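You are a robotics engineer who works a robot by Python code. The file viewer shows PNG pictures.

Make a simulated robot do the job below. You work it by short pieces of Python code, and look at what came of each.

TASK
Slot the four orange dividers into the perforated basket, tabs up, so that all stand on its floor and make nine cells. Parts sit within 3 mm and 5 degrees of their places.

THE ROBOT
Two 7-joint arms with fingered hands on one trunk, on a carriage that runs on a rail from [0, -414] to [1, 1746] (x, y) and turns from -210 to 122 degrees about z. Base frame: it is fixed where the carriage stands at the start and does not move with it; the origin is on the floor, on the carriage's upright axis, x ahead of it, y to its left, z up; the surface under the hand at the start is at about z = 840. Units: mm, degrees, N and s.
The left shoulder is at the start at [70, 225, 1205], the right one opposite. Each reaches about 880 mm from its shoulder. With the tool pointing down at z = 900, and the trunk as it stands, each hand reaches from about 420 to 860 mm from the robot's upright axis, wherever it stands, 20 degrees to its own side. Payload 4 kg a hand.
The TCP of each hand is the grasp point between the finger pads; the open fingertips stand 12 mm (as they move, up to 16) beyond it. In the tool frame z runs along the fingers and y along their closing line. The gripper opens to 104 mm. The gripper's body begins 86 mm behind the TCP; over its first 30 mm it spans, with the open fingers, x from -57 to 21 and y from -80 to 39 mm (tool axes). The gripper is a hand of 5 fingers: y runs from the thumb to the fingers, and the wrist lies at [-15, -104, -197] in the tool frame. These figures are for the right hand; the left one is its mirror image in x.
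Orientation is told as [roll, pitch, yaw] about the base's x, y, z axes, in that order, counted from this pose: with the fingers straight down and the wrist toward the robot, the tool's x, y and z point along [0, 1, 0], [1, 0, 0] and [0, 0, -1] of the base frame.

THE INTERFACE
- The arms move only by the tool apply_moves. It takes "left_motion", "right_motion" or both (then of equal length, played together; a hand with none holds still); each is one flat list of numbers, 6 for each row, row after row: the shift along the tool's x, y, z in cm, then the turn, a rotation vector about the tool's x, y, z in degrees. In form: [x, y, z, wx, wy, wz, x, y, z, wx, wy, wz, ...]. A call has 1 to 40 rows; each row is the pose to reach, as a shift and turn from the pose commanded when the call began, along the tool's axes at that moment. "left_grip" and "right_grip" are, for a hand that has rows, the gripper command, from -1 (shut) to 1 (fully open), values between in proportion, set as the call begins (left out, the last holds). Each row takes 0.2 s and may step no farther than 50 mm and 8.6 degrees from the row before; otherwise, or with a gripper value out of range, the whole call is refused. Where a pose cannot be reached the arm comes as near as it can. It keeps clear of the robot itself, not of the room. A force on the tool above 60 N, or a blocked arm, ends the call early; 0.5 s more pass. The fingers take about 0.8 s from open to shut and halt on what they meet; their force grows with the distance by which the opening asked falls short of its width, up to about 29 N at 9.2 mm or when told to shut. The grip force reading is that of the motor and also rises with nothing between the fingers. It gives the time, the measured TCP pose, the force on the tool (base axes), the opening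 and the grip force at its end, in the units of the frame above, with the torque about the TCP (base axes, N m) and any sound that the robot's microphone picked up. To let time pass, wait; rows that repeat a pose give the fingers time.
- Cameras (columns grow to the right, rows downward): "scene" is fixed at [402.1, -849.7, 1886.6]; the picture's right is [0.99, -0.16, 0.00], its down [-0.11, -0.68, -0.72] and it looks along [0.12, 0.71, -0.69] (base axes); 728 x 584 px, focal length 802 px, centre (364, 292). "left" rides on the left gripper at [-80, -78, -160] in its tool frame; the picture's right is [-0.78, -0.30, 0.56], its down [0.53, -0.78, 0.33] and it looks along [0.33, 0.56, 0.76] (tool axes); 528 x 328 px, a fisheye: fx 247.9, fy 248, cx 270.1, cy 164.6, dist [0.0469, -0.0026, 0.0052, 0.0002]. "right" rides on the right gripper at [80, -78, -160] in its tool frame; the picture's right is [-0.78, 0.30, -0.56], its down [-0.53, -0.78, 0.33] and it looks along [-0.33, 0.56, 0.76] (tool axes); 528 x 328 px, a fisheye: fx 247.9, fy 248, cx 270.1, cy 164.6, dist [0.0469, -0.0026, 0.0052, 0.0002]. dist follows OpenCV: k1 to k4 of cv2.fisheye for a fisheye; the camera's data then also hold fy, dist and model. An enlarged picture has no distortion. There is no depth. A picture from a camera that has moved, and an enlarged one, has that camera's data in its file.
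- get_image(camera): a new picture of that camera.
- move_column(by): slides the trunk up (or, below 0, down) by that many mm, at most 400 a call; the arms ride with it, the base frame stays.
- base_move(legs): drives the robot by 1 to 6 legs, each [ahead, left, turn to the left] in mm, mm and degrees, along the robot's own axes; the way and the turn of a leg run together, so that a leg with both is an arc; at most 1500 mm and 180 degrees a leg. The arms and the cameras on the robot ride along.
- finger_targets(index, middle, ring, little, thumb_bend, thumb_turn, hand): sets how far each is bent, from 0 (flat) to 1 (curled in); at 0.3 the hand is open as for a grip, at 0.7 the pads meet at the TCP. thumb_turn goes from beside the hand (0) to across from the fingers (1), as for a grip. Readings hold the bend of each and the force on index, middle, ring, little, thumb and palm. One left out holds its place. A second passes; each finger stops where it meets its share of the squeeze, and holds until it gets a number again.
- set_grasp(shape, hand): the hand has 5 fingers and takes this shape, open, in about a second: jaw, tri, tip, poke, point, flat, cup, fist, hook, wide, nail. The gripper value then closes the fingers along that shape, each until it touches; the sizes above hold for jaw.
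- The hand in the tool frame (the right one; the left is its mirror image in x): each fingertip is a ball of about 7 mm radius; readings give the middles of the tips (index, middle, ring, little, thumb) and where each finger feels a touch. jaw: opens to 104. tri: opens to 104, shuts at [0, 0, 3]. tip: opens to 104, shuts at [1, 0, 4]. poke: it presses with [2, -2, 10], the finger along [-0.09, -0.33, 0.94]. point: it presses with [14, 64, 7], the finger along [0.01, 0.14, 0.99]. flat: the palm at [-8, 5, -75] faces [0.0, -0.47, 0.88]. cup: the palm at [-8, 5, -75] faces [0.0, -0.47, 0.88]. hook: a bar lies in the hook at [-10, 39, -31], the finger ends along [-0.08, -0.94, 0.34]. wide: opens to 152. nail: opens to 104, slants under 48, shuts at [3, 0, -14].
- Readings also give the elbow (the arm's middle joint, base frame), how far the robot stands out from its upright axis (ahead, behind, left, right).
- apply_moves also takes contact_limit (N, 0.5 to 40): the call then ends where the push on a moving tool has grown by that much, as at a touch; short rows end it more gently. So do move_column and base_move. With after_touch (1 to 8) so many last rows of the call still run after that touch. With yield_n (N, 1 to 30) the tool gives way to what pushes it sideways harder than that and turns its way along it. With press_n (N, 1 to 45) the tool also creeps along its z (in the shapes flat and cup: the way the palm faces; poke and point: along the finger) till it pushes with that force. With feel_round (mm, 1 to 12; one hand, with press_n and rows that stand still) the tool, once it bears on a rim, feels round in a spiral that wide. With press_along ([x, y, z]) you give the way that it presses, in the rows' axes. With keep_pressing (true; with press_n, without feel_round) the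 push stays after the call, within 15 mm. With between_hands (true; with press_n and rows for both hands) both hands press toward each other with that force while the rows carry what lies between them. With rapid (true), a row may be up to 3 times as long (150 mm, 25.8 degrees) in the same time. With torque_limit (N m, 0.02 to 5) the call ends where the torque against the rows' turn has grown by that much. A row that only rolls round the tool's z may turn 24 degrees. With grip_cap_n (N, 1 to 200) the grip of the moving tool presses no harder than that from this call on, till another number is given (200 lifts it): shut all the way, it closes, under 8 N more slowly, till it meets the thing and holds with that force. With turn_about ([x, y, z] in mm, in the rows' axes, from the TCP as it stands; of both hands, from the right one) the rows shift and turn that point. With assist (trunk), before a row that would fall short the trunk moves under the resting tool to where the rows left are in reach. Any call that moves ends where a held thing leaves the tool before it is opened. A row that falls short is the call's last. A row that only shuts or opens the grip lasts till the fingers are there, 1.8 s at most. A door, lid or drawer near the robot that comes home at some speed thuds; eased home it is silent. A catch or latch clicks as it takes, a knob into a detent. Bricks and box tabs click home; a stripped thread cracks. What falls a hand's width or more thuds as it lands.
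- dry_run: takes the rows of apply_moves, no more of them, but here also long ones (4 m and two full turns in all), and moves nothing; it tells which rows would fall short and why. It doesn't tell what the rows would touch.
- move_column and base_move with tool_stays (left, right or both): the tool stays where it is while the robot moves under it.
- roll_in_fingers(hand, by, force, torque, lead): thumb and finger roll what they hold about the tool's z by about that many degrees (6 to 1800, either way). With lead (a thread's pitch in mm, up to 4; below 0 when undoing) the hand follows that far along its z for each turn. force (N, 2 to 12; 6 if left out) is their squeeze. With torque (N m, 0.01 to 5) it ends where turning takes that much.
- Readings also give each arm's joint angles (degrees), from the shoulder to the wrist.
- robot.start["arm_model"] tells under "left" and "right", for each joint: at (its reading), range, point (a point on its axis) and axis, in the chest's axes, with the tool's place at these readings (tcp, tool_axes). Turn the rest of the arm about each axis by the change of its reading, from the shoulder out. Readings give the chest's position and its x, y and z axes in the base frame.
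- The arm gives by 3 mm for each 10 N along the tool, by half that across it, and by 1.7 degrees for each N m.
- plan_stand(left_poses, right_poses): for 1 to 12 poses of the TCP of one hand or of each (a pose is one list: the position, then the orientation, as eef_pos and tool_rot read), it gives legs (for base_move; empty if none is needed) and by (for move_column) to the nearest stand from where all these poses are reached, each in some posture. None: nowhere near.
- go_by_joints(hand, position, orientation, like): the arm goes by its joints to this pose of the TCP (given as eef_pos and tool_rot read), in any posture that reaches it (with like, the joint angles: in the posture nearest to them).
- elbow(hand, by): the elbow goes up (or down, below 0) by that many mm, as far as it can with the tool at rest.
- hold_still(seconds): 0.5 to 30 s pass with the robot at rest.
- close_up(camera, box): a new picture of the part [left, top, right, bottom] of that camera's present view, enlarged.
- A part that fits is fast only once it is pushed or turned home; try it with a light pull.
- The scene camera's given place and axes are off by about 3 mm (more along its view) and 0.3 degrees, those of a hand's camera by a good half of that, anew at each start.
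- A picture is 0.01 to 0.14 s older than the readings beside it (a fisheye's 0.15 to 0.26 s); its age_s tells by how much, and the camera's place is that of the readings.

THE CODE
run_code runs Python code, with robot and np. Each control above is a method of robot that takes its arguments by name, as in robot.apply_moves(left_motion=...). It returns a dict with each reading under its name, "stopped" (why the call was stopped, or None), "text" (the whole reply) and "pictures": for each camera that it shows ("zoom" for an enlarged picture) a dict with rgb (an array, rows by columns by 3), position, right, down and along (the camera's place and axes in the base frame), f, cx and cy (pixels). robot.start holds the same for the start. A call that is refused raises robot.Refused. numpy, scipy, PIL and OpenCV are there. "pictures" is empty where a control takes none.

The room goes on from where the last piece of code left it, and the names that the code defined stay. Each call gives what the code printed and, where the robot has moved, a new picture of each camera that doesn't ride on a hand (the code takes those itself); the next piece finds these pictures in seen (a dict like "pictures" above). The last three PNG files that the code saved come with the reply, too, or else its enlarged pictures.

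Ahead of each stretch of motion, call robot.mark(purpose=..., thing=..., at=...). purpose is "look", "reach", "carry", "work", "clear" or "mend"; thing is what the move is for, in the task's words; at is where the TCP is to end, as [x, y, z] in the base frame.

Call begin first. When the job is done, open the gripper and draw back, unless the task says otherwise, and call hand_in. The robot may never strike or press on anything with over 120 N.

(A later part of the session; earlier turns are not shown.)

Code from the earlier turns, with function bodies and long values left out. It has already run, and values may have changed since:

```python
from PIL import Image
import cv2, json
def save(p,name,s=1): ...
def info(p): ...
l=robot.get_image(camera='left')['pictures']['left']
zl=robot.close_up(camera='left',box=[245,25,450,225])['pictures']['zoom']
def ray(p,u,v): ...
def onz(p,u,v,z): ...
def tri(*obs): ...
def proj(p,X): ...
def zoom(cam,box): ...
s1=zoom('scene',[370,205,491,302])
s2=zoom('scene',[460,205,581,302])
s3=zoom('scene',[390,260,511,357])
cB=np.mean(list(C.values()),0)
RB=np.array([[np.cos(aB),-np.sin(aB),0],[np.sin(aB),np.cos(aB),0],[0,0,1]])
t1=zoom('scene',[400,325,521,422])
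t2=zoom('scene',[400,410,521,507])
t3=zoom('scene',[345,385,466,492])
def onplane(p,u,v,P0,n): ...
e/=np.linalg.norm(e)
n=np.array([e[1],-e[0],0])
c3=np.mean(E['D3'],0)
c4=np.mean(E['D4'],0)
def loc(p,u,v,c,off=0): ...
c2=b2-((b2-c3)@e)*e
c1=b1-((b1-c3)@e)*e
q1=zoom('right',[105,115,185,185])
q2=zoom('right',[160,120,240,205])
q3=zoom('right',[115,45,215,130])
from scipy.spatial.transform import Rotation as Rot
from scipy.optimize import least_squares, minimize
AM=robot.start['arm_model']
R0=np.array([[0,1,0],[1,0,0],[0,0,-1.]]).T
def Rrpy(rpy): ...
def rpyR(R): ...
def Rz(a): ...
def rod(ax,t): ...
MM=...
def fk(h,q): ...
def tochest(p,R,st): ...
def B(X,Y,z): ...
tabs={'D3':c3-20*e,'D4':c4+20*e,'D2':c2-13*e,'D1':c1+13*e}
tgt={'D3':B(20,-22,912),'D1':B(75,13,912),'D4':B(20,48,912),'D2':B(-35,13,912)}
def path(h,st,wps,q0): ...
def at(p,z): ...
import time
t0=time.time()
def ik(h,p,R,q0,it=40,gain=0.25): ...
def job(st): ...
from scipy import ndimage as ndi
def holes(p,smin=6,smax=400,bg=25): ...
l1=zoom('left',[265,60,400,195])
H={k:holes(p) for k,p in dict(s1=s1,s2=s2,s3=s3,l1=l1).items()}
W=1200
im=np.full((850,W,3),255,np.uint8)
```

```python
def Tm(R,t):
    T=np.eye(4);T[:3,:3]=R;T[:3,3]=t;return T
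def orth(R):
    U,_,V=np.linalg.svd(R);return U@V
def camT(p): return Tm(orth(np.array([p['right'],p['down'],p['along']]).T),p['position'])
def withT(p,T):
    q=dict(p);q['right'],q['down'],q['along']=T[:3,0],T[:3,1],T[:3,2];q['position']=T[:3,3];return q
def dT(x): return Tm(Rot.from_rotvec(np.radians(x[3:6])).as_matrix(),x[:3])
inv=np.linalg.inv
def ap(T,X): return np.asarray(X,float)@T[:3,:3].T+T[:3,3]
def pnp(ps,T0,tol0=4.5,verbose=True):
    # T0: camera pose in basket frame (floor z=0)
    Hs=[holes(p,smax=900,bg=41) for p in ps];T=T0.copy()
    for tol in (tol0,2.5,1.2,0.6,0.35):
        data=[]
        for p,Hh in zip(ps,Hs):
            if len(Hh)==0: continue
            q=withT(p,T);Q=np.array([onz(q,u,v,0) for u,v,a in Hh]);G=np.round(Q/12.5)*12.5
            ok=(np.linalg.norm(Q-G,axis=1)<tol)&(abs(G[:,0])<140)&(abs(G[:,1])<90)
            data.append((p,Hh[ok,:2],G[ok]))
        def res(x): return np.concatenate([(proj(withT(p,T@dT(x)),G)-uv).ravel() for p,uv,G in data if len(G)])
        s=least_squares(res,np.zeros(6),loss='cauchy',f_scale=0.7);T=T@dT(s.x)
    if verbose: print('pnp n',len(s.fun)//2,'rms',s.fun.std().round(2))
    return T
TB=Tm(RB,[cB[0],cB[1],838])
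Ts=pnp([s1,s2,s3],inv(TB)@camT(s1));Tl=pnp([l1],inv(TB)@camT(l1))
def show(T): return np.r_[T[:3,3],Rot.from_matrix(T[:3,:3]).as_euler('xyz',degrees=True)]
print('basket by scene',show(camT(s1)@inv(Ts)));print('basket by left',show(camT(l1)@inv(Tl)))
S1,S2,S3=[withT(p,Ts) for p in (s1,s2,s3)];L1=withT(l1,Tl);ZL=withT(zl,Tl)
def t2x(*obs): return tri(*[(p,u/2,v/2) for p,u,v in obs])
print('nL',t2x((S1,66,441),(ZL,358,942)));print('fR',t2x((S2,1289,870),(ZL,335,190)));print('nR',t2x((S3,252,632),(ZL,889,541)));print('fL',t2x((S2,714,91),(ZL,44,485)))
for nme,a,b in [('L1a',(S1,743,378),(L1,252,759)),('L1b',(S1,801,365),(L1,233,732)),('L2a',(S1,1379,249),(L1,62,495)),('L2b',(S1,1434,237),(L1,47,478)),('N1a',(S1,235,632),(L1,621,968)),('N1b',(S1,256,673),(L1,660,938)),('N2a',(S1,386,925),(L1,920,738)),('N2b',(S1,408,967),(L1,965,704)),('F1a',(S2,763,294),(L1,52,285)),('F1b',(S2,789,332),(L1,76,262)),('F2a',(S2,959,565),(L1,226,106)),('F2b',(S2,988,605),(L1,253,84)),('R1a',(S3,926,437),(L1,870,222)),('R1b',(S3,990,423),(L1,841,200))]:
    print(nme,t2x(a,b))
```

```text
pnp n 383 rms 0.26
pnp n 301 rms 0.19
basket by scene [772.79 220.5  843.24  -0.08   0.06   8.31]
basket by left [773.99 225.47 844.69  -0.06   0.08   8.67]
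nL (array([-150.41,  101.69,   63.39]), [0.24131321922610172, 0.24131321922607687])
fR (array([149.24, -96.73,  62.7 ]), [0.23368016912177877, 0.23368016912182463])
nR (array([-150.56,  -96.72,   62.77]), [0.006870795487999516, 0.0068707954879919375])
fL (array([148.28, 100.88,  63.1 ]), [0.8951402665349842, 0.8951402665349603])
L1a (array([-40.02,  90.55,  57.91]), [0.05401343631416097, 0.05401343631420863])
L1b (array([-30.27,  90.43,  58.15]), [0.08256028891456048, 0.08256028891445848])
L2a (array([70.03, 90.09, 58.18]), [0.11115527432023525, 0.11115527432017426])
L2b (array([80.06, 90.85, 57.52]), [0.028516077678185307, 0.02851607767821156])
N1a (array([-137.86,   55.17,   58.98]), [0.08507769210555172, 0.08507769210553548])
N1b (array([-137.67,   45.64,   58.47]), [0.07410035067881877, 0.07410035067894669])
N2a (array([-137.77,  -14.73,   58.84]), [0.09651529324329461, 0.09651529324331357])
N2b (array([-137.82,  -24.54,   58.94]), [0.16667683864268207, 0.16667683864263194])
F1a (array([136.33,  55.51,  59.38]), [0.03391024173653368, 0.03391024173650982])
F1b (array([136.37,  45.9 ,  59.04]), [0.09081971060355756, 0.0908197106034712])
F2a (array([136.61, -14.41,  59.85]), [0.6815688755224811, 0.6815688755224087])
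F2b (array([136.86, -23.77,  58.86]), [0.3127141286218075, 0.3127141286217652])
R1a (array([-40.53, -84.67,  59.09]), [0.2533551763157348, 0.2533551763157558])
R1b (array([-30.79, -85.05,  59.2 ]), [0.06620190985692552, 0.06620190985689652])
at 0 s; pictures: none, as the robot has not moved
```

```python
P=[list(at(tabs['D3'],918))+[0,0,-177.7],list(at(tabs['D3'],1000))+[0,0,-177.7],list(tgt['D3'])+[0,0,-81.6],list(at(tgt['D3'],990))+[0,0,-81.6],
   list(at(tabs['D1'],918))+[0,0,2.3],list(tgt['D1'])+[0,0,8.4],list(at(tabs['D4'],918))+[0,0,2.3],list(tgt['D4'])+[0,0,-81.6],
   list(at(tabs['D2'],918))+[0,0,-177.7],list(tgt['D2'])+[0,0,8.4],list(at(tabs['D1'],1000))+[0,0,2.3]]
P=[[float(x) for x in p] for p in P]
r=robot.plan_stand(left_poses=P);print(r['text'])
r=robot.plan_stand(right_poses=[[800,600,920,0,0,-90.],[600,700,920,0,0,60.]]);print(r['text'])
sc0=robot.start['pictures']['scene']
for nme,(u,v) in dict(boxFL=(447,214),boxFR=(548,205)).items(): print(nme,onz(sc0,u,v,840))
def ud(p,u,v):
    x=cv2.fisheye.undistortPoints(np.array([[[u,v]]],float),np.array([[p['f'],0,p['cx']],[0,p['fy'],p['cy']],[0,0,1]]),np.array(p['dist'],float)).ravel()
    return p,p['cx']+p['f']*x[0],p['cy']+p['f']*x[1]
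print('press top corner',tri((sc0,527,97),ud(l,298/2,145/2)),tri((sc0,504,47),ud(l,195/2,205/2)))
```

```text
legs: [[0.1, 74.2, 0.0], [0.0, 0.0, -60.0]]
by: -100.0
legs: [[0.5, 674.2, 0.0], [0.0, 0.0, 60.0]]
by: 0.0
boxFL [787.65 442.86 840.  ]
boxFR [1007.74  438.78  840.  ]
press top corner (array([ 923.83,  442.21, 1104.65]), [0.3311896406255753, 0.33118964062596296]) (array([ 902.44,  544.13, 1156.31]), [0.7631104948563125, 0.7631104948561837])
at 0 s; pictures: scene
```

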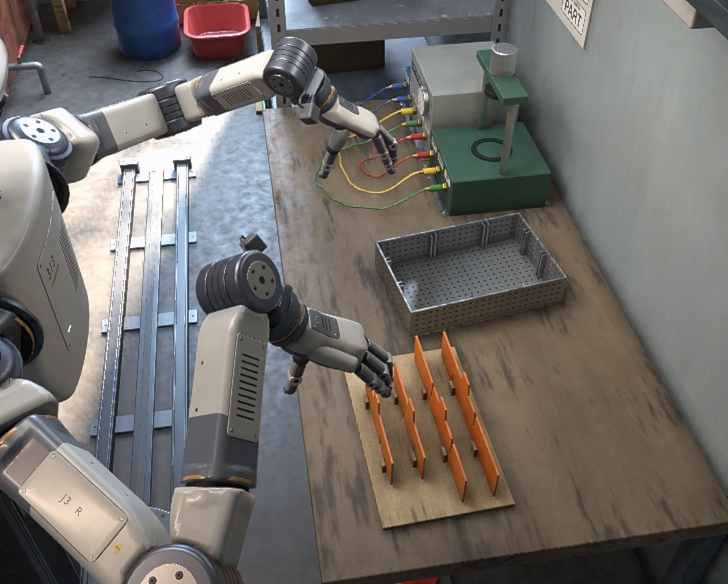

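```python
def pose(p,rpy): return Tm(Rrpy(rpy),p)
def meas(r,h='left'): return pose(r[h+'_eef_pos'],r[h+'_tool_rot'])
def row(T0,T):
    D=inv(T0)@T;return list(D[:3,3]/10)+list(np.degrees(Rot.from_matrix(D[:3,:3]).as_rotvec()))
def rows(T0,Ts_): return [float(x) for T in Ts_ for x in row(T0,T)]
Tl0=meas(robot.start)
def dry(st):
    M=Tm(np.eye(3),[0,0,1204])@inv(Tm(Rz(st[1]),[0,st[0],st[2]]))
    w=[(at(tabs['D3'],1000),-140),(at(tabs['D3'],990),-177.7),(at(tabs['D3'],917),-177.7),(at(tabs['D3'],990),-177.7),(at(tgt['D3'],990),-81.8),(tgt['D3'],-81.8),
       (at(tabs['D1'],990),2.3),(at(tabs['D1'],917),2.3),(at(tgt['D1'],990),8.2),(tgt['D1'],8.2),
       (at(tabs['D4'],950),2.3),(at(tgt['D4'],990),-81.8),(tgt['D4'],-81.8),
       (at(tabs['D2'],990),-177.7),(at(tabs['D2'],917),-177.7),(at((tgt['D2']+tabs['D2'])/2,990),-85),(at(tgt['D2'],990),8.2),(tgt['D2'],8.2)]
    return robot.dry_run(left_motion=rows(Tl0,[M@pose(p,[0,0,y]) for p,y in w]))
for st in [(75,-60,1104),(110,-60,1204),(110,-60,1280)]:
    try: print(st,dry(st)['text'])
    except robot.Refused as ex: print(st,'refused',ex)
```

```text
(75, -60, 1104) every row is in reach
left fingertips at the last pose, as now bent (base frame): [[257.0, 767.0, 1007.0], [241.0, 775.0, 1006.0], [226.0, 782.0, 1010.0], [211.0, 785.0, 1029.0], [208.0, 661.0, 1008.0]]
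(110, -60, 1204) every row is in reach
left fingertips at the last pose, as now bent (base frame): [[287.0, 750.0, 907.0], [272.0, 757.0, 906.0], [256.0, 764.0, 910.0], [241.0, 767.0, 929.0], [238.0, 644.0, 908.0]]
(110, -60, 1280) every row is in reach
left fingertips at the last pose, as now bent (base frame): [[287.0, 750.0, 831.0], [272.0, 757.0, 830.0], [256.0, 764.0, 834.0], [241.0, 767.0, 853.0], [238.0, 644.0, 832.0]]
at 0 s; pictures: scene
```

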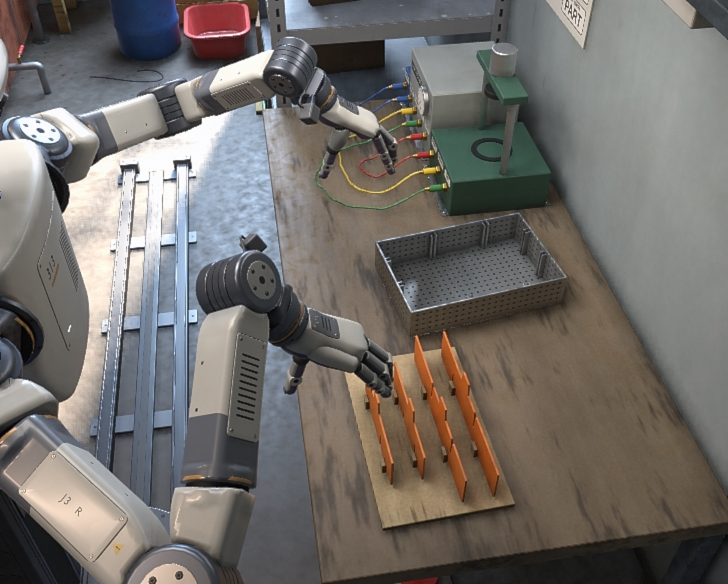

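```python
robot.mark(purpose='reach',thing='long divider with both slits up',at=[642,-117,919])
r=robot.base_move(legs=[[0,95,0],[0,0,-60]]);print(r['text'])
r=robot.set_grasp(shape='tri',hand='left');print(r['text'])
lp=robot.get_image(camera='left')['pictures']['left'];save(lp,'l.png',2)
```

```text
time_s: 3.9
left_eef_pos: [550.4, -254.2, 1074.6]
left_tool_rot: [0.0, 0.0, -60.0]
left_force: [0.4, -0.2, -0.2]
left_moment: [-0.01, 0.02, -0.02]
left_grip_width: 103.6
left_grasp_force: 0.0
left_shape: jaw
left_bend: [0.3, 0.3, 0.3, 0.3, 0.3, 0.97]
left_finger forces: [0.0, 0.1, 0.0, 0.0, 0.0, 0.1]
left_fingertips: [[-5.9, 58.0, 3.1], [10.8, 58.9, 3.2], [27.1, 60.4, 0.2], [42.7, 57.3, -19.0], [-0.9, -59.5, 1.7]]
left_joint angles: [59.5, 54.5, -37.6, 108.7, 56.1, -91.4, 36.6]
left_elbow: [556.1, 116.5, 1115.7]
right_eef_pos: [79.9, -407.9, 1089.1]
right_tool_rot: [0.0, -0.1, -60.0]
right_force: [-0.1, -0.2, 0.1]
right_moment: [0.0, 0.01, -0.02]
right_grip_width: 103.8
right_grasp_force: 0.0
right_shape: jaw
right_bend: [0.3, 0.3, 0.3, 0.3, 0.3, 0.97]
right_finger forces: [0.0, 0.0, 0.0, 0.0, 0.1, 0.0]
right_fingertips: [[6.2, 58.2, 2.3], [-10.5, 59.5, 4.4], [-28.1, 58.6, 0.1], [-43.5, 57.2, -18.7], [0.3, -57.8, 2.3]]
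right_joint angles: [73.5, 50.4, -53.6, 130.7, -119.7, 102.9, -113.9]
right_elbow: [-268.2, -399.0, 1150.0]
trunk travel left (down, up): [-700.0, 240.0]
robot x, y, heading: [-1.9, 92.8, -60.0]
stands out: [693.0, 1685.0, 1046.0, 552.0]
chest position: [1.4, 93.4, 1204.5]
chest axes: [[0.4993, -0.8664, 0.0], [0.8664, 0.4993, -0.0005], [0.0004, 0.0003, 1.0]]
time_s: 4.8
left_eef_pos: [549.9, -254.6, 1074.8]
left_tool_rot: [0.0, 0.0, -60.0]
left_force: [-0.6, -0.4, -0.6]
left_moment: [0.02, 0.01, 0.01]
left_grip_width: 101.9
left_grasp_force: 0.2
left_shape: tri
left_bend: [0.31, 0.3, 0.92, 0.92, 0.3, 0.97]
left_finger forces: [0.1, 0.0, 0.1, 0.1, 0.1, 0.1]
left_fingertips: [[-9.3, 58.1, 2.8], [8.9, 59.1, 3.6], [25.2, -8.1, -50.5], [35.8, -8.9, -55.5], [-0.9, -59.5, 1.7]]
left_joint angles: [59.5, 54.6, -37.6, 108.7, 56.1, -91.4, 36.6]
left_elbow: [556.1, 116.5, 1115.7]
right_eef_pos: [78.5, -409.4, 1090.0]
right_tool_rot: [0.0, 0.0, -60.1]
right_force: [0.7, -0.8, -0.4]
right_moment: [0.01, 0.05, 0.0]
right_grip_width: 103.8
right_grasp_force: 0.0
right_shape: jaw
right_bend: [0.3, 0.3, 0.3, 0.3, 0.3, 0.97]
right_finger forces: [0.1, 0.0, 0.1, 0.0, 0.0, 0.0]
right_fingertips: [[6.2, 58.2, 2.3], [-10.5, 59.5, 4.4], [-28.1, 58.6, 0.1], [-43.5, 57.2, -18.7], [0.3, -57.8, 2.3]]
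right_joint angles: [73.5, 50.4, -53.7, 130.7, -119.7, 102.9, -113.9]
right_elbow: [-268.2, -399.0, 1150.0]
trunk travel left (down, up): [-700.0, 240.0]
robot x, y, heading: [-1.9, 92.8, -60.1]
stands out: [693.0, 1685.0, 1045.0, 552.0]
chest position: [1.0, 93.1, 1204.5]
chest axes: [[0.499, -0.8666, 0.0], [0.8666, 0.499, 0.0], [0.0, 0.0, 1.0]]
at 5 s; pictures: scene, l.png
```

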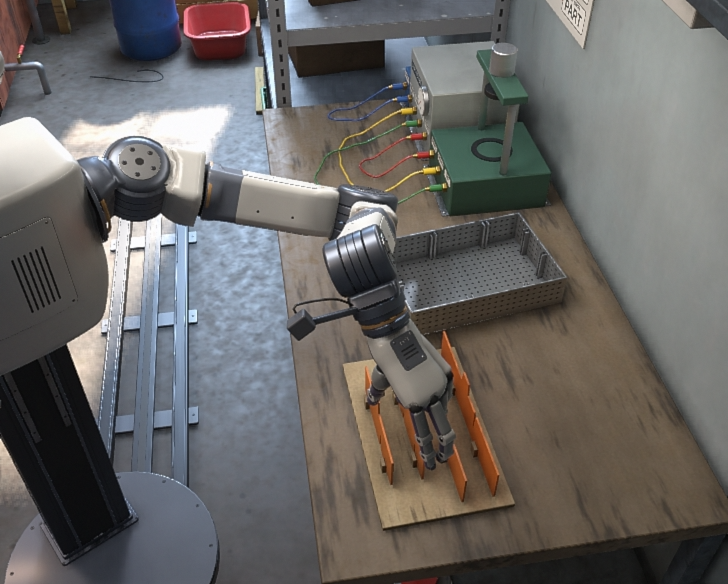

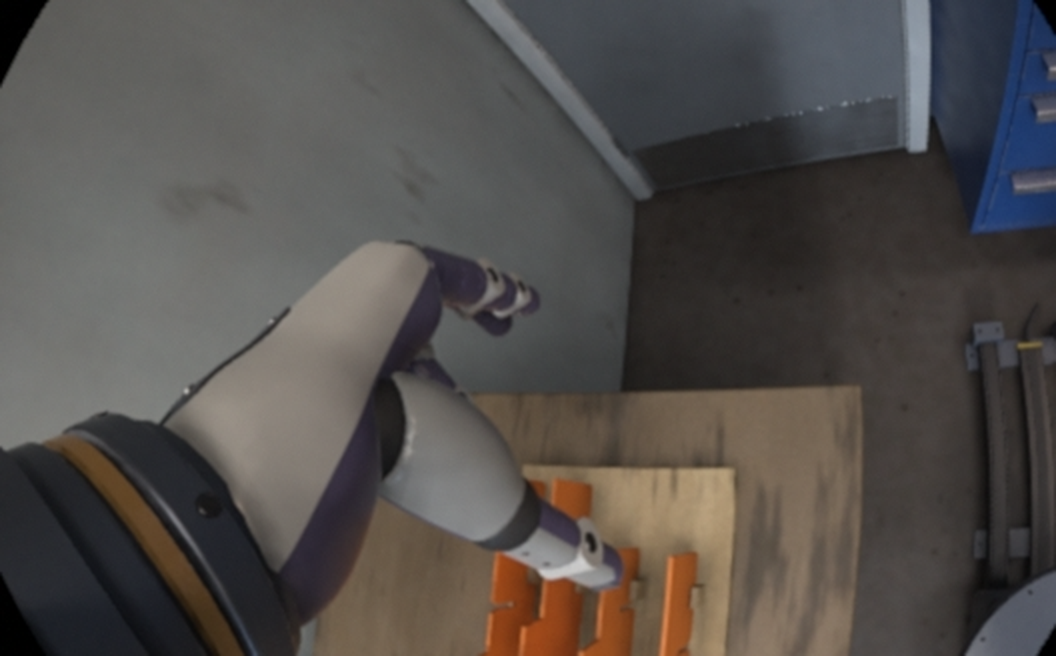

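```python
cmd=pose([550.15,-254.4,1074.7],[0,0,-60.0])
LOG=[]
def brief(r):
    print('t',r['time_s'],'stop',r['stopped'],'pos',r['left_eef_pos'],'rot',r['left_tool_rot'],'F',r['left_force'],'M',r['left_moment'],'w',r['left_grip_width'],'gf',r['left_grasp_force'])
    print('  ff',r['left_finger forces'],'tips',[r['left_fingertips'][i] for i in (0,1,4)],'q',r['left_joint angles'],'chest z',r['chest position'][2])
    known=('time_s','left_','right_','trunk','robot x','stands','chest')
    ex=[l_ for l_ in r['text'].split('\n') if not l_.startswith(known) or 'touch' in l_]
    if ex: print('  ',ex)
def interp(Ta,Tb,s):
    rv=Rot.from_matrix(Ta[:3,:3].T@Tb[:3,:3]).as_rotvec()
    return Tm(Ta[:3,:3]@Rot.from_rotvec(rv*s).as_matrix(),Ta[:3,3]*(1-s)+Tb[:3,3]*s)
def dist(Ta,Tb): return np.linalg.norm(Ta[:3,3]-Tb[:3,3]),np.degrees(np.linalg.norm(Rot.from_matrix(Ta[:3,:3].T@Tb[:3,:3]).as_rotvec()))
def timed(dense,vmax=40,wmax=8,ramp=2.5):
    # dense list of poses -> rows with eased start and end
    c=[0]
    for a,b in zip(dense[:-1],dense[1:]):
        d,w=dist(a,b);c.append(c[-1]+max(d/vmax,w/wmax,1e-6))
    L=c[-1];N=int(np.ceil(L+ramp));N=max(N,2)
    k=np.arange(N)+0.5;v=np.minimum(1,np.minimum(k,N-k)/ramp);s=np.cumsum(v)/v.sum()*L
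    out=[]
    for x in s:
        i=min(np.searchsorted(c,x-1e-9),len(c)-1);i=max(i,1);out.append(interp(dense[i-1],dense[i],(x-c[i-1])/(c[i]-c[i-1])))
    return out
def line(Ta,Tb,n=20): return [interp(Ta,Tb,s) for s in np.linspace(0,1,n+1)]
def go(Ts_,check=True,**kw):
    global cmd,last
    rw=rows(cmd,Ts_)
    if check:
        t=robot.dry_run(left_motion=rw)['text']
        if not t.startswith('every row'): print(t);raise RuntimeError('not in reach')
    r=robot.apply_moves(left_motion=rw,**kw);last=r
    cmd=Ts_[-1].copy() if not r['stopped'] else meas(r)
    LOG.append((cmd.copy(),meas(r)));brief(r);print('   cmd-meas',show(inv(meas(r))@cmd),len(Ts_),'rows')
    return r
def gv(w): return -1+2*w/104
Th=pose([643.5,-114.5,968],[0,0,-177.5])
r=go(timed(line(cmd,Th)),left_grip=gv(36))
lp=robot.get_image(camera='left')['pictures']['left'];save(lp,'l.png',2)
```

```text
t 8.8 stop None pos [645.4, -116.5, 967.3] rot [-0.1, 0.0, -177.6] F [0.0, -0.1, 0.8] M [0.04, -0.02, 0.0] w 35.5 gf 0.1
  ff [0.0, 0.0, 0.0, 0.0, 0.0, 0.1] tips [[-9.0, 24.3, 4.5], [8.9, 25.3, 4.0], [-0.2, -26.1, 2.8]] q [63.7, 58.5, -51.6, 61.8, 105.3, -113.3, -110.6] chest z 1207.0
   ["left joints allow a turn about the tool's z of: [60.0, -270.0]"]
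   cmd-meas [-2.08  1.81 -0.7  -0.    0.1  -0.1 ] 18 rows
at 9 s; pictures: scene, l.png
```

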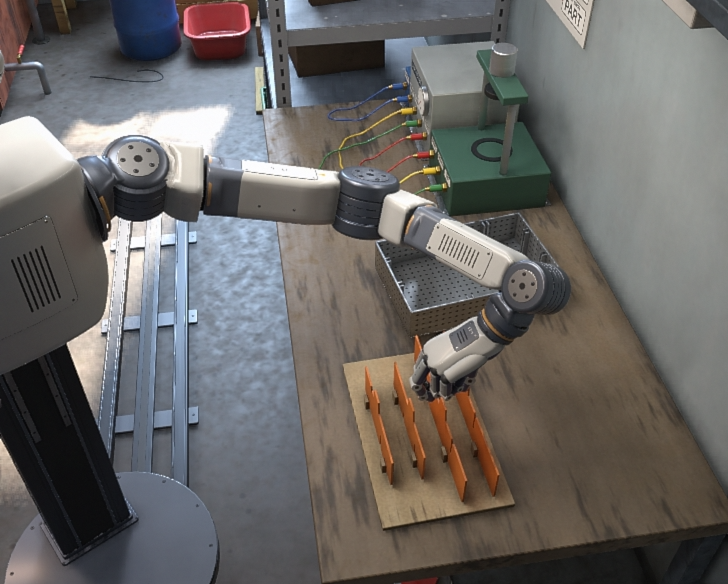

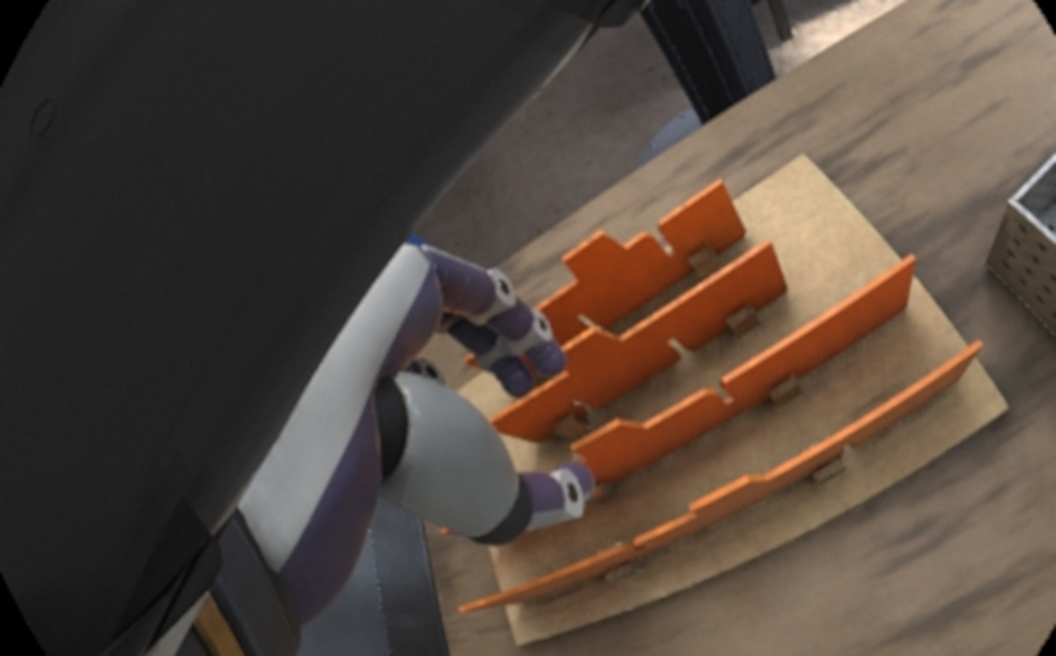

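```python
a1=zoom('left',[235,140,365,270]);a2=zoom('left',[330,80,500,250]);a3=zoom('scene',[385,340,506,437])
save(a1,'a1.png',2);save(a2,'a2.png',2);save(a3,'a3.png',2)
print(info(a1));print(show(inv(meas(last))@camT(a1)))
print(show(inv(meas(robot.start))@camT(l1)))
```

```text
{'position': array([ 718.2,  -32.5, 1125.8]), 'right': array([ 0.26,  0.79, -0.56]), 'down': array([ 0.8 , -0.5 , -0.33]), 'along': array([-0.54, -0.36, -0.76]), 'f': 920.9, 'cx': 138.3, 'cy': 95.3, 'age_s': 0.221}
[ -81.15  -76.25 -158.36   23.71  -33.82 -159.29]
[ -81.5   -78.2  -158.7    23.67  -33.77 -159.33]
at 9 s; pictures: a1.png, a2.png, a3.png
```

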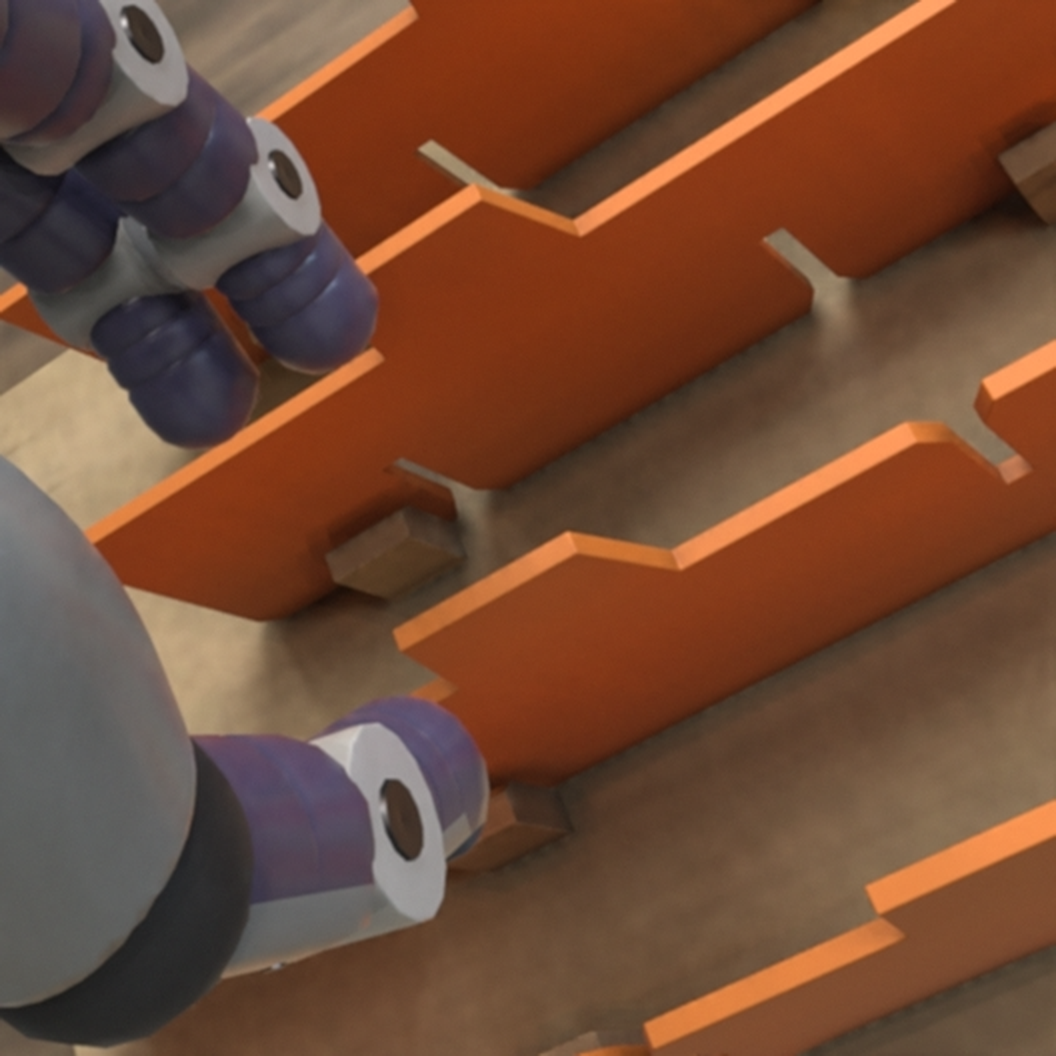

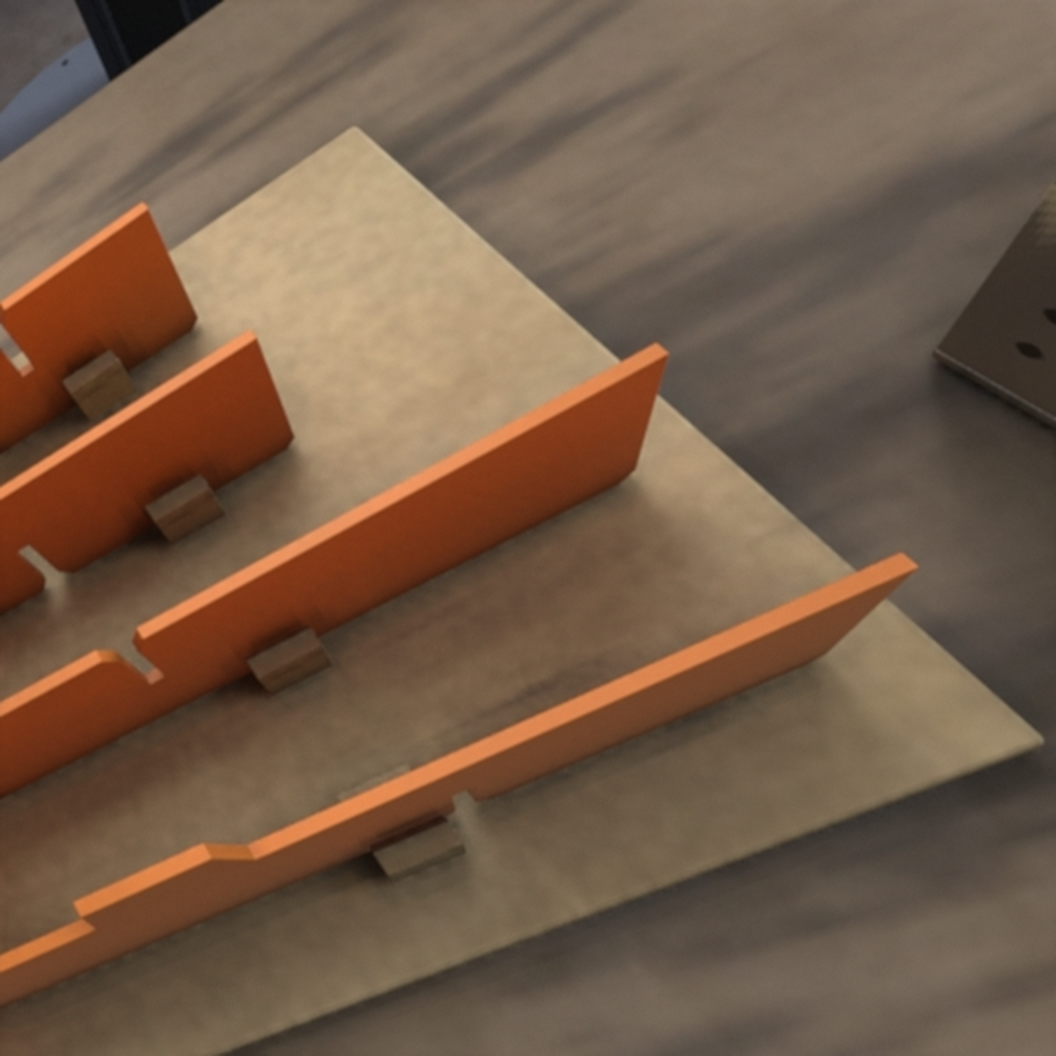

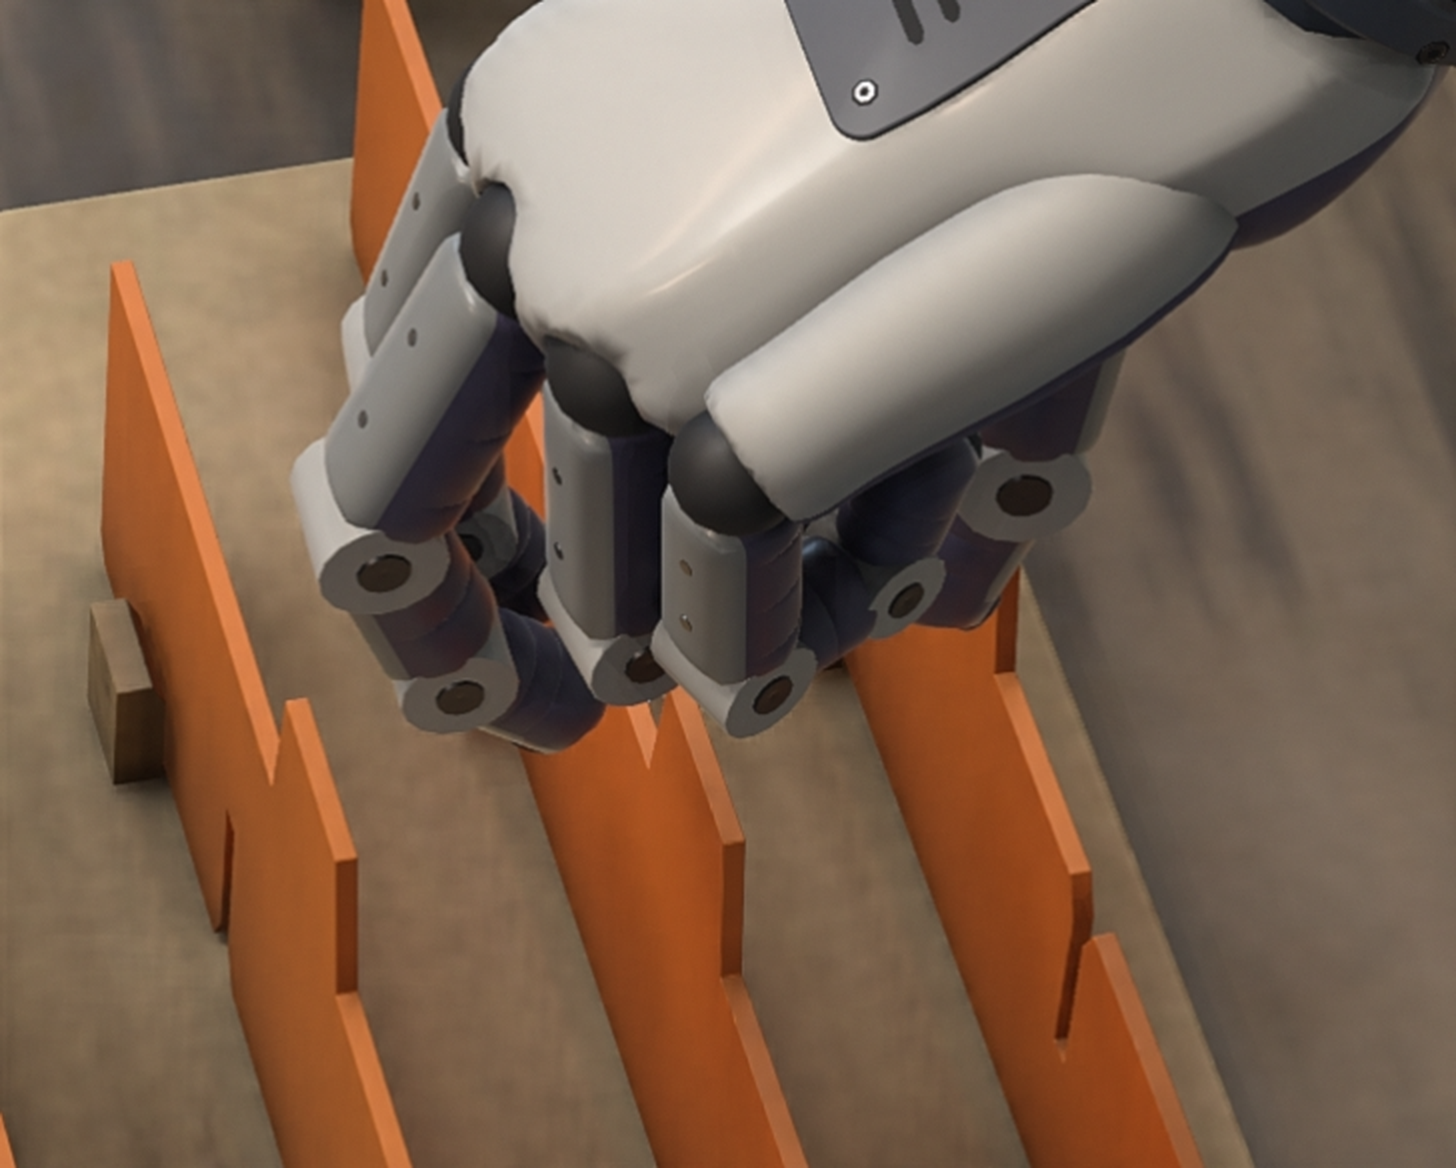

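```python
GEO=dict(h=59.,tab=22.,c=3.,sw=2.3,cw=5.,cd=4.,t=1.5,Ll=144.5,Ls=94.5,tb=17.,tt=13.,sd=30.)
SPEC={'D3':('Ll',-20,[35,-75],[]),'D4':('Ll',20,[-35],[75]),'D2':('Ls',-13,[],[22,-48]),'D1':('Ls',13,[48],[-22])}
def outline(k,G=None):
    # u along the plate, v up, v=0 on the top edge; counter-clockwise
    G=G or GEO;Lk,tc,tops,bots=SPEC[k];L=G[Lk];h=G['h'];c=G['c'];sw,cw,cd,sd=G['sw'],G['cw'],G['cd'],G['sd']
    P=[(-L,-h+c),(-L+c,-h)]
    for s in sorted(bots): P+=[(s-cw,-h),(s-sw,-h+cd),(s-sw,-h+sd),(s+sw,-h+sd),(s+sw,-h+cd),(s+cw,-h)]
    P+=[(L-c,-h),(L,-h+c),(L,0)]
    for s,ty in sorted([(s,'s') for s in tops]+[(tc,'t')],reverse=True):
        P+=[(s+cw,0),(s+sw,-cd),(s+sw,-sd),(s-sw,-sd),(s-sw,-cd),(s-cw,0)] if ty=='s' else [(s+G['tb'],0),(s+G['tt'],G['tab']),(s-G['tt'],G['tab']),(s-G['tb'],0)]
    return np.array(P+[(-L,0)],float)
def samples(k,camD,step=2.0):
    P=outline(k);sn=np.sign(camD[1]);out=[]
    for i in range(len(P)):
        a,b=P[i],P[(i+1)%len(P)];d=b-a;L=np.linalg.norm(d);no=np.array([d[1],-d[0]])/L
        vis=(camD[[0,2]]-(a+b)/2)@no>0
        m=max(1,int(L/step))
        for s in (np.arange(m)+0.5)/m:
            if m>1 and min(s,1-s)*L<0.9: continue
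            out.append((i,s,sn,0 if vis else 1))
            if vis: out.append((i,s,-sn,1))
    return np.array(out)
def spts(k,S,G=None):
    G=G or GEO;P=outline(k,G);i=S[:,0].astype(int);a=P[i];b=P[(i+1)%len(P)];q=a+(b-a)*S[:,1:2];d=(b-a)/np.linalg.norm(b-a,axis=1)[:,None]
    return np.c_[q[:,0],S[:,2]*G['t'],q[:,1]],np.c_[d[:,0],0*d[:,0],d[:,1]]
def find(p,k,TCD,w,silonly):
    # TCD: divider pose in the camera frame
    camD=inv(TCD)[:3,3];S=samples(k,camD)
    if silonly:S=S[S[:,3]==1]
    X,D=spts(k,S);q=withT(p,np.eye(4));uv=proj(q,ap(TCD,X));tv=proj(q,ap(TCD,X+D*0.5))-uv;tv/=np.linalg.norm(tv,axis=1)[:,None]
    nv=np.c_[tv[:,1],-tv[:,0]];Xi=X+0.5*np.c_[-D[:,2],0*D[:,0],D[:,0]]
    nv*=-np.sign(((proj(q,ap(TCD,Xi))-uv)*nv).sum(1))[:,None]
    img=np.asarray(p['rgb']).astype(np.float32);Hh,Ww=img.shape[:2]
    ok=(uv[:,0]>w+4)&(uv[:,0]<Ww-w-4)&(uv[:,1]>w+4)&(uv[:,1]<Hh-w-4)&(ap(TCD,X)[:,2]>20)
    S,uv,nv,tv=S[ok],uv[ok],nv[ok],tv[ok]
    if len(S)==0: return S,uv,nv
    ts=np.arange(-w-3,w+3.01,0.25)
    pr=0
    for o in (-1.5,0,1.5):
        xy=uv[:,None]+nv[:,None]*ts[None,:,None]+o*tv[:,None]-0.5
        pr=pr+np.stack([ndi.map_coordinates(img[...,c],[xy[...,1],xy[...,0]],order=1) for c in range(3)],-1)/3
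    org=(pr[...,0]-pr[...,1])/(pr[...,0]+pr[...,1]+10)
    g=np.linalg.norm(ndi.gaussian_filter1d(pr,3,axis=1,order=1),axis=2)*4
    j=np.arange(12,len(ts)-12);oi=org[:,j-10];oo=org[:,j+10]
    pk=(g[:,j]>=g[:,j-1])&(g[:,j]>g[:,j+1])&(oi>0.17)
    if silonly: pk&=(oo<0.15)
    sc=np.where(pk,g[:,j]*np.exp(-0.5*(ts[j]/w)**2),0);b=sc.argmax(1);good=sc.max(1)>4
    return S[good],(uv+nv*ts[j][b][:,None])[good],nv[good]
def eres(p,k,TCD,dat,G=None):
    S,uv,nv=dat
    if len(S)==0:return np.zeros(0)
    return ((proj(withT(p,np.eye(4)),ap(TCD,spts(k,S,G)[0]))-uv)*nv).sum(1)
def draw(p,items,name=None,s=2):
    im=np.ascontiguousarray(np.array(Image.fromarray(np.asarray(p['rgb']).astype(np.uint8)).resize((p['rgb'].shape[1]*s,p['rgb'].shape[0]*s),Image.LANCZOS)))
    for k,TCD in items:
        X=ap(TCD,spts(k,samples(k,inv(TCD)[:3,3],1.5))[0]);X=X[X[:,2]>20]
        for u,v in proj(withT(p,np.eye(4)),X)*s-0.5:
            if abs(u)<5000 and abs(v)<5000: cv2.circle(im,(int(round(u)),int(round(v))),1,(0,255,255),-1)
    if name: Image.fromarray(im).save(name)
    return im
# rack frame: x along the plates (e), y = -n, origin on D3's top edge middle
OFF={'D4':-48,'D3':0,'D2':48,'D1':96}
TRk={k:Tm(np.eye(3),[0,o,0]) for k,o in OFF.items()}
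TR=Tm(np.array([e,-n,[0,0,1]]).T,c3)
picks=[(a1,398,640,(-33,0,22)),(a1,572,542,(-7,0,22)),(a1,913,432,(30,0,0)),(a1,988,388,(40,0,0)),(a2,661,349,(144.5,0,0)),(a2,911,560,(144.5,-48,0)),(a2,253,334,(94.5,48,0)),(a2,145,205,(94.5,96,0)),(a1,872,897,(7,-48,22)),(a1,479,193,(0,48,22))]
def pickfit(picks,T0):
    s=least_squares(lambda x:np.concatenate([proj(withT(p,np.eye(4)),ap(T0@dT(x),X))-np.array([u,v])/2 for p,u,v,X in picks]),np.zeros(6));print('pick rms',s.fun.std());return T0@dT(s.x)
views={'a':([a1,a2],pickfit(picks,inv(camT(a1))@TR)),'s':([t1,t2,t3],inv(camT(t1))@TR)}
views['q']=([q1,q2,q3],pickfit([(q1,133,268,(94.5,96,0)),(q1,369,16,(94.5,48,0)),(q1,706,498,(26,96,22)),(q2,826,880,(-94.5,96,0)),(q2,954,587,(-94.5,48,0)),(q3,311,222,(144.5,-48,0)),(q3,147,364,(144.5,0,0)),(q3,995,606,(7,-48,22))],inv(camT(q1))@TR))
keys=['h','tab','c','sw','cw','cd','t','Ls','tb','tt','sd'];vk=list(views);TRc={k:v.copy() for k,v in TRk.items()}
for w in (4,3,2,2):
    data=[(j,p,k,find(p,k,views[v][1]@TRc[k],w,False)) for j,v in enumerate(vk) for p in views[v][0] for k in OFF]
    def res(x):
        G=dict(GEO);G.update(zip(keys,x[18:29]));Tv=[views[v][1]@dT(x[6*j:6*j+6]) for j,v in enumerate(vk)]
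        Tk={k:TRk[k]@dT(x[29+6*i:35+6*i]) for i,k in enumerate(OFF)}
        return np.concatenate([eres(p,k,Tv[j]@Tk[k],d,G) for j,p,k,d in data]+[x[29:]*np.tile([5,5,20,2,50,10],4)])
    x0=np.r_[np.zeros(18),[GEO[k] for k in keys],np.zeros(24)]
    s=least_squares(res,x0,loss='soft_l1',f_scale=0.3);x=s.x
    GEO.update(zip(keys,map(float,x[18:29])));TRc={k:TRk[k]@dT(x[29+6*i:35+6*i]) for i,k in enumerate(OFF)}
    for j,v in enumerate(vk): views[v]=(views[v][0],views[v][1]@dT(x[6*j:6*j+6]))
    print(len(s.fun),np.median(abs(s.fun)))
print({k:round(v,2) for k,v in GEO.items()});print(x[29:].reshape(4,6))
for v in vk: print(v,show(camT(views[v][0][0])@views[v][1]))
TCL=Tm((inv(meas(last))@camT(a1))[:3,:3],[-80.5,-77.6,-159.3])
print('D3 tab in tool',show(TCL@views['a'][1]@TRc['D3']@Tm(np.eye(3),[-20,0,0])))
draw(a1,[(k,views['a'][1]@TRc[k]) for k in OFF],'a1.png')
```

```text
pick rms 0.6421268063254598
pick rms 0.5479701994202205
6649 0.13649851050110384
6578 0.11880746845861703
6561 0.0357379899238897
6564 0.01554390283230677
{'h': 59.71, 'tab': 22.02, 'c': 3.18, 'sw': 2.11, 'cw': 4.97, 'cd': 5.96, 't': 1.43, 'Ll': 144.5, 'Ls': 94.89, 'tb': 16.98, 'tt': 12.88, 'sd': 30.61}
[[ 0.02 -0.05  0.01 -0.06  0.01 -0.01]
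 [ 0.01 -0.02 -0.03 -0.07  0.01 -0.  ]
 [-0.01  0.03 -0.   -0.07 -0.01  0.01]
 [-0.03  0.03  0.01 -0.08 -0.   -0.02]]
a [642.9  -95.42 906.29  -0.14  -0.44  92.14]
s [641.46 -96.91 906.98   0.08   0.09  92.33]
q [643.41 -94.42 909.11   0.01   0.16  92.32]
D3 tab in tool [  -0.42    0.35   60.25  179.79    0.33 -179.73]
at 9 s; pictures: a1.png
```

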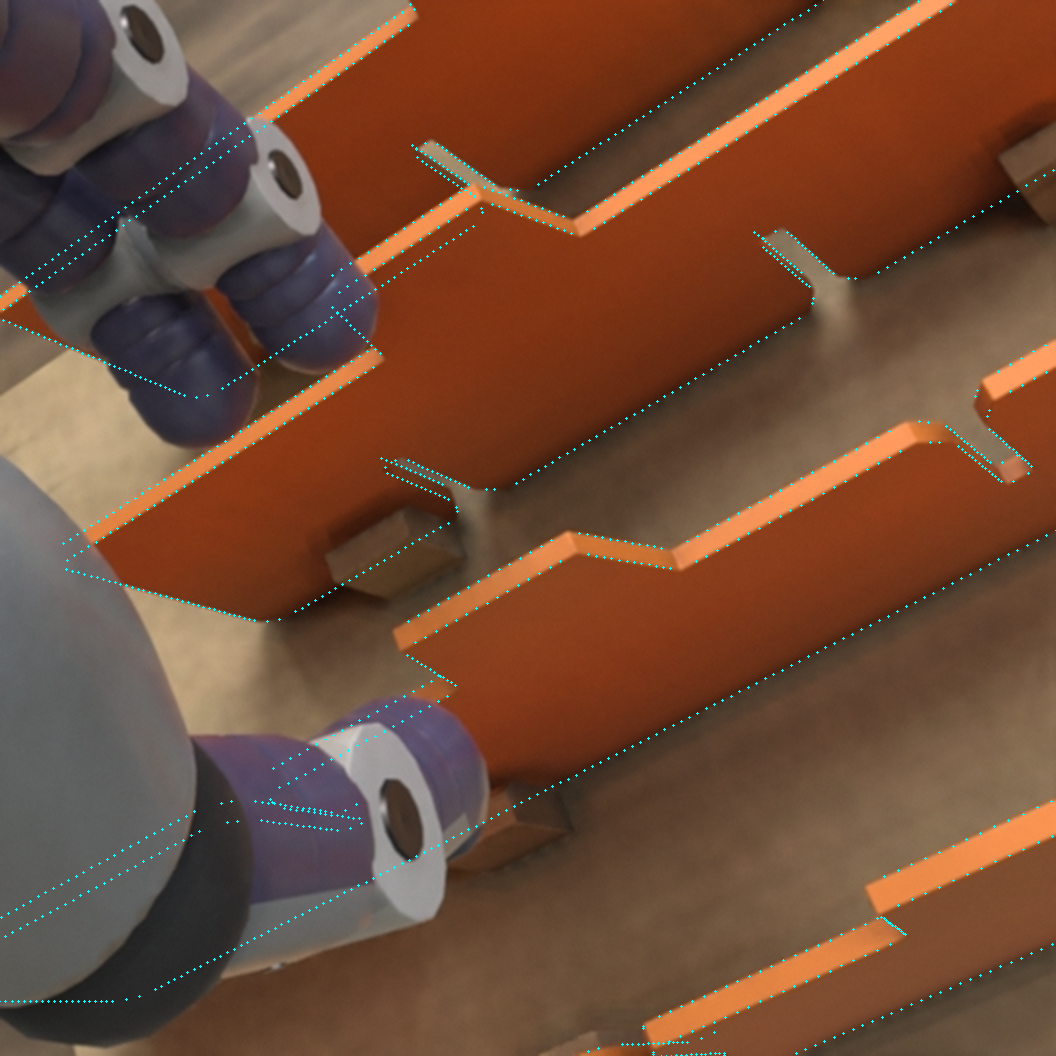

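```python
def sh(T,x=0,y=0,z=0,w=(0,0,0)): return T@dT(np.r_[x,y,z,w])
Tg=sh(cmd,-0.3,0.2,48.2)
r=go(timed(line(cmd,Tg),vmax=16,ramp=1.5))
r=go([cmd.copy()],left_grip=-1)
print(r['text'])
b1=zoom('left',[235,140,365,270]);b2=zoom('left',[330,80,500,250])
save(b1,'a1.png',2)
```

```text
t 10.2 stop None pos [642.2, -116.3, 918.2] rot [-0.2, 0.0, -177.5] F [-0.2, 0.0, -0.7] M [-0.02, 0.0, -0.01] w 35.5 gf 0.0
  ff [0.1, 0.0, 0.0, 0.1, 0.0, 0.1] tips [[-9.0, 24.3, 4.5], [8.9, 25.3, 4.0], [-0.2, -26.1, 2.8]] q [61.8, 58.5, -57.7, 60.2, 106.8, -107.0, -114.7] chest z 1206.1
   ["left joints allow a turn about the tool's z of: [70.0, -260.0]"]
   cmd-meas [-2.05 -1.18 -1.59  0.    0.2   0.  ] 5 rows
t 12.1 stop None pos [641.8, -116.3, 918.4] rot [-0.2, 0.0, -177.5] F [-1.9, -0.1, 0.3] M [-0.01, 0.11, 0.0] w 0.1 gf 28.8
  ff [15.3, 13.0, 0.1, 0.1, 27.6, 0.0] tips [[-10.1, 3.5, 4.1], [8.7, 3.7, 4.7], [0.8, -7.3, 1.6]] q [61.8, 58.5, -57.6, 60.3, 106.9, -107.0, -114.6] chest z 1206.1
   ['left_touch: [[-9.6, -0.3, 4.6], [8.5, -0.8, 2.0], -, -, [0.0, -3.4, 1.6]]', "left joints allow a turn about the tool's z of: [70.0, -260.0]"]
   cmd-meas [-2.03 -1.58 -1.39  0.    0.2   0.  ] 1 rows
time_s: 12.1
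left_eef_pos: [641.8, -116.3, 918.4]
left_tool_rot: [-0.2, 0.0, -177.5]
left_force: [-1.9, -0.1, 0.3]
left_mean force: [-0.23, -0.17, -0.11]
left_moment: [-0.01, 0.11, 0.0]
left_grip_width: 0.1
left_grasp_force: 28.8
left_shape: tri
left_bend: [0.7, 0.71, 0.98, 0.99, 0.69, 1.0]
left_finger forces: [15.3, 13.0, 0.1, 0.1, 27.6, 0.0]
left_fingertips: [[-10.1, 3.5, 4.1], [8.7, 3.7, 4.7], [24.9, -6.8, -59.9], [36.1, -6.6, -66.1], [0.8, -7.3, 1.6]]
left_touch: [[-9.6, -0.3, 4.6], [8.5, -0.8, 2.0], -, -, [0.0, -3.4, 1.6]]
left_joint angles: [61.8, 58.5, -57.6, 60.3, 106.9, -107.0, -114.6]
left_elbow: [560.1, 132.1, 1120.8]
right_eef_pos: [78.4, -409.5, 1089.9]
right_tool_rot: [0.0, 0.0, -60.1]
right_force: [-0.3, -0.1, -0.5]
right_mean force: [-0.09, 0.14, -0.05]
right_moment: [0.03, 0.0, 0.0]
right_grip_width: 103.8
right_grasp_force: 0.1
right_shape: jaw
right_bend: [0.3, 0.3, 0.3, 0.3, 0.3, 0.97]
right_finger forces: [0.0, 0.0, 0.0, 0.1, 0.0, 0.0]
right_fingertips: [[6.2, 58.2, 2.3], [-10.5, 59.5, 4.4], [-28.1, 58.6, 0.1], [-43.5, 57.2, -18.7], [0.3, -57.8, 2.3]]
right_joint angles: [73.4, 50.5, -53.7, 130.7, -119.8, 102.8, -113.9]
right_elbow: [-267.9, -397.9, 1153.4]
left joints allow a turn about the tool's z of: [70.0, -260.0]
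trunk travel left (down, up): [-700.0, 240.0]
robot x, y, heading: [-1.9, 92.8, -60.1]
stands out: [693.0, 1685.0, 1045.0, 553.0]
chest position: [0.9, 92.8, 1206.1]
chest axes: [[0.4989, -0.8666, 0.0], [0.8666, 0.4989, 0.0001], [-0.0001, 0.0, 1.0]]
at 12 s; pictures: scene, a1.png
```

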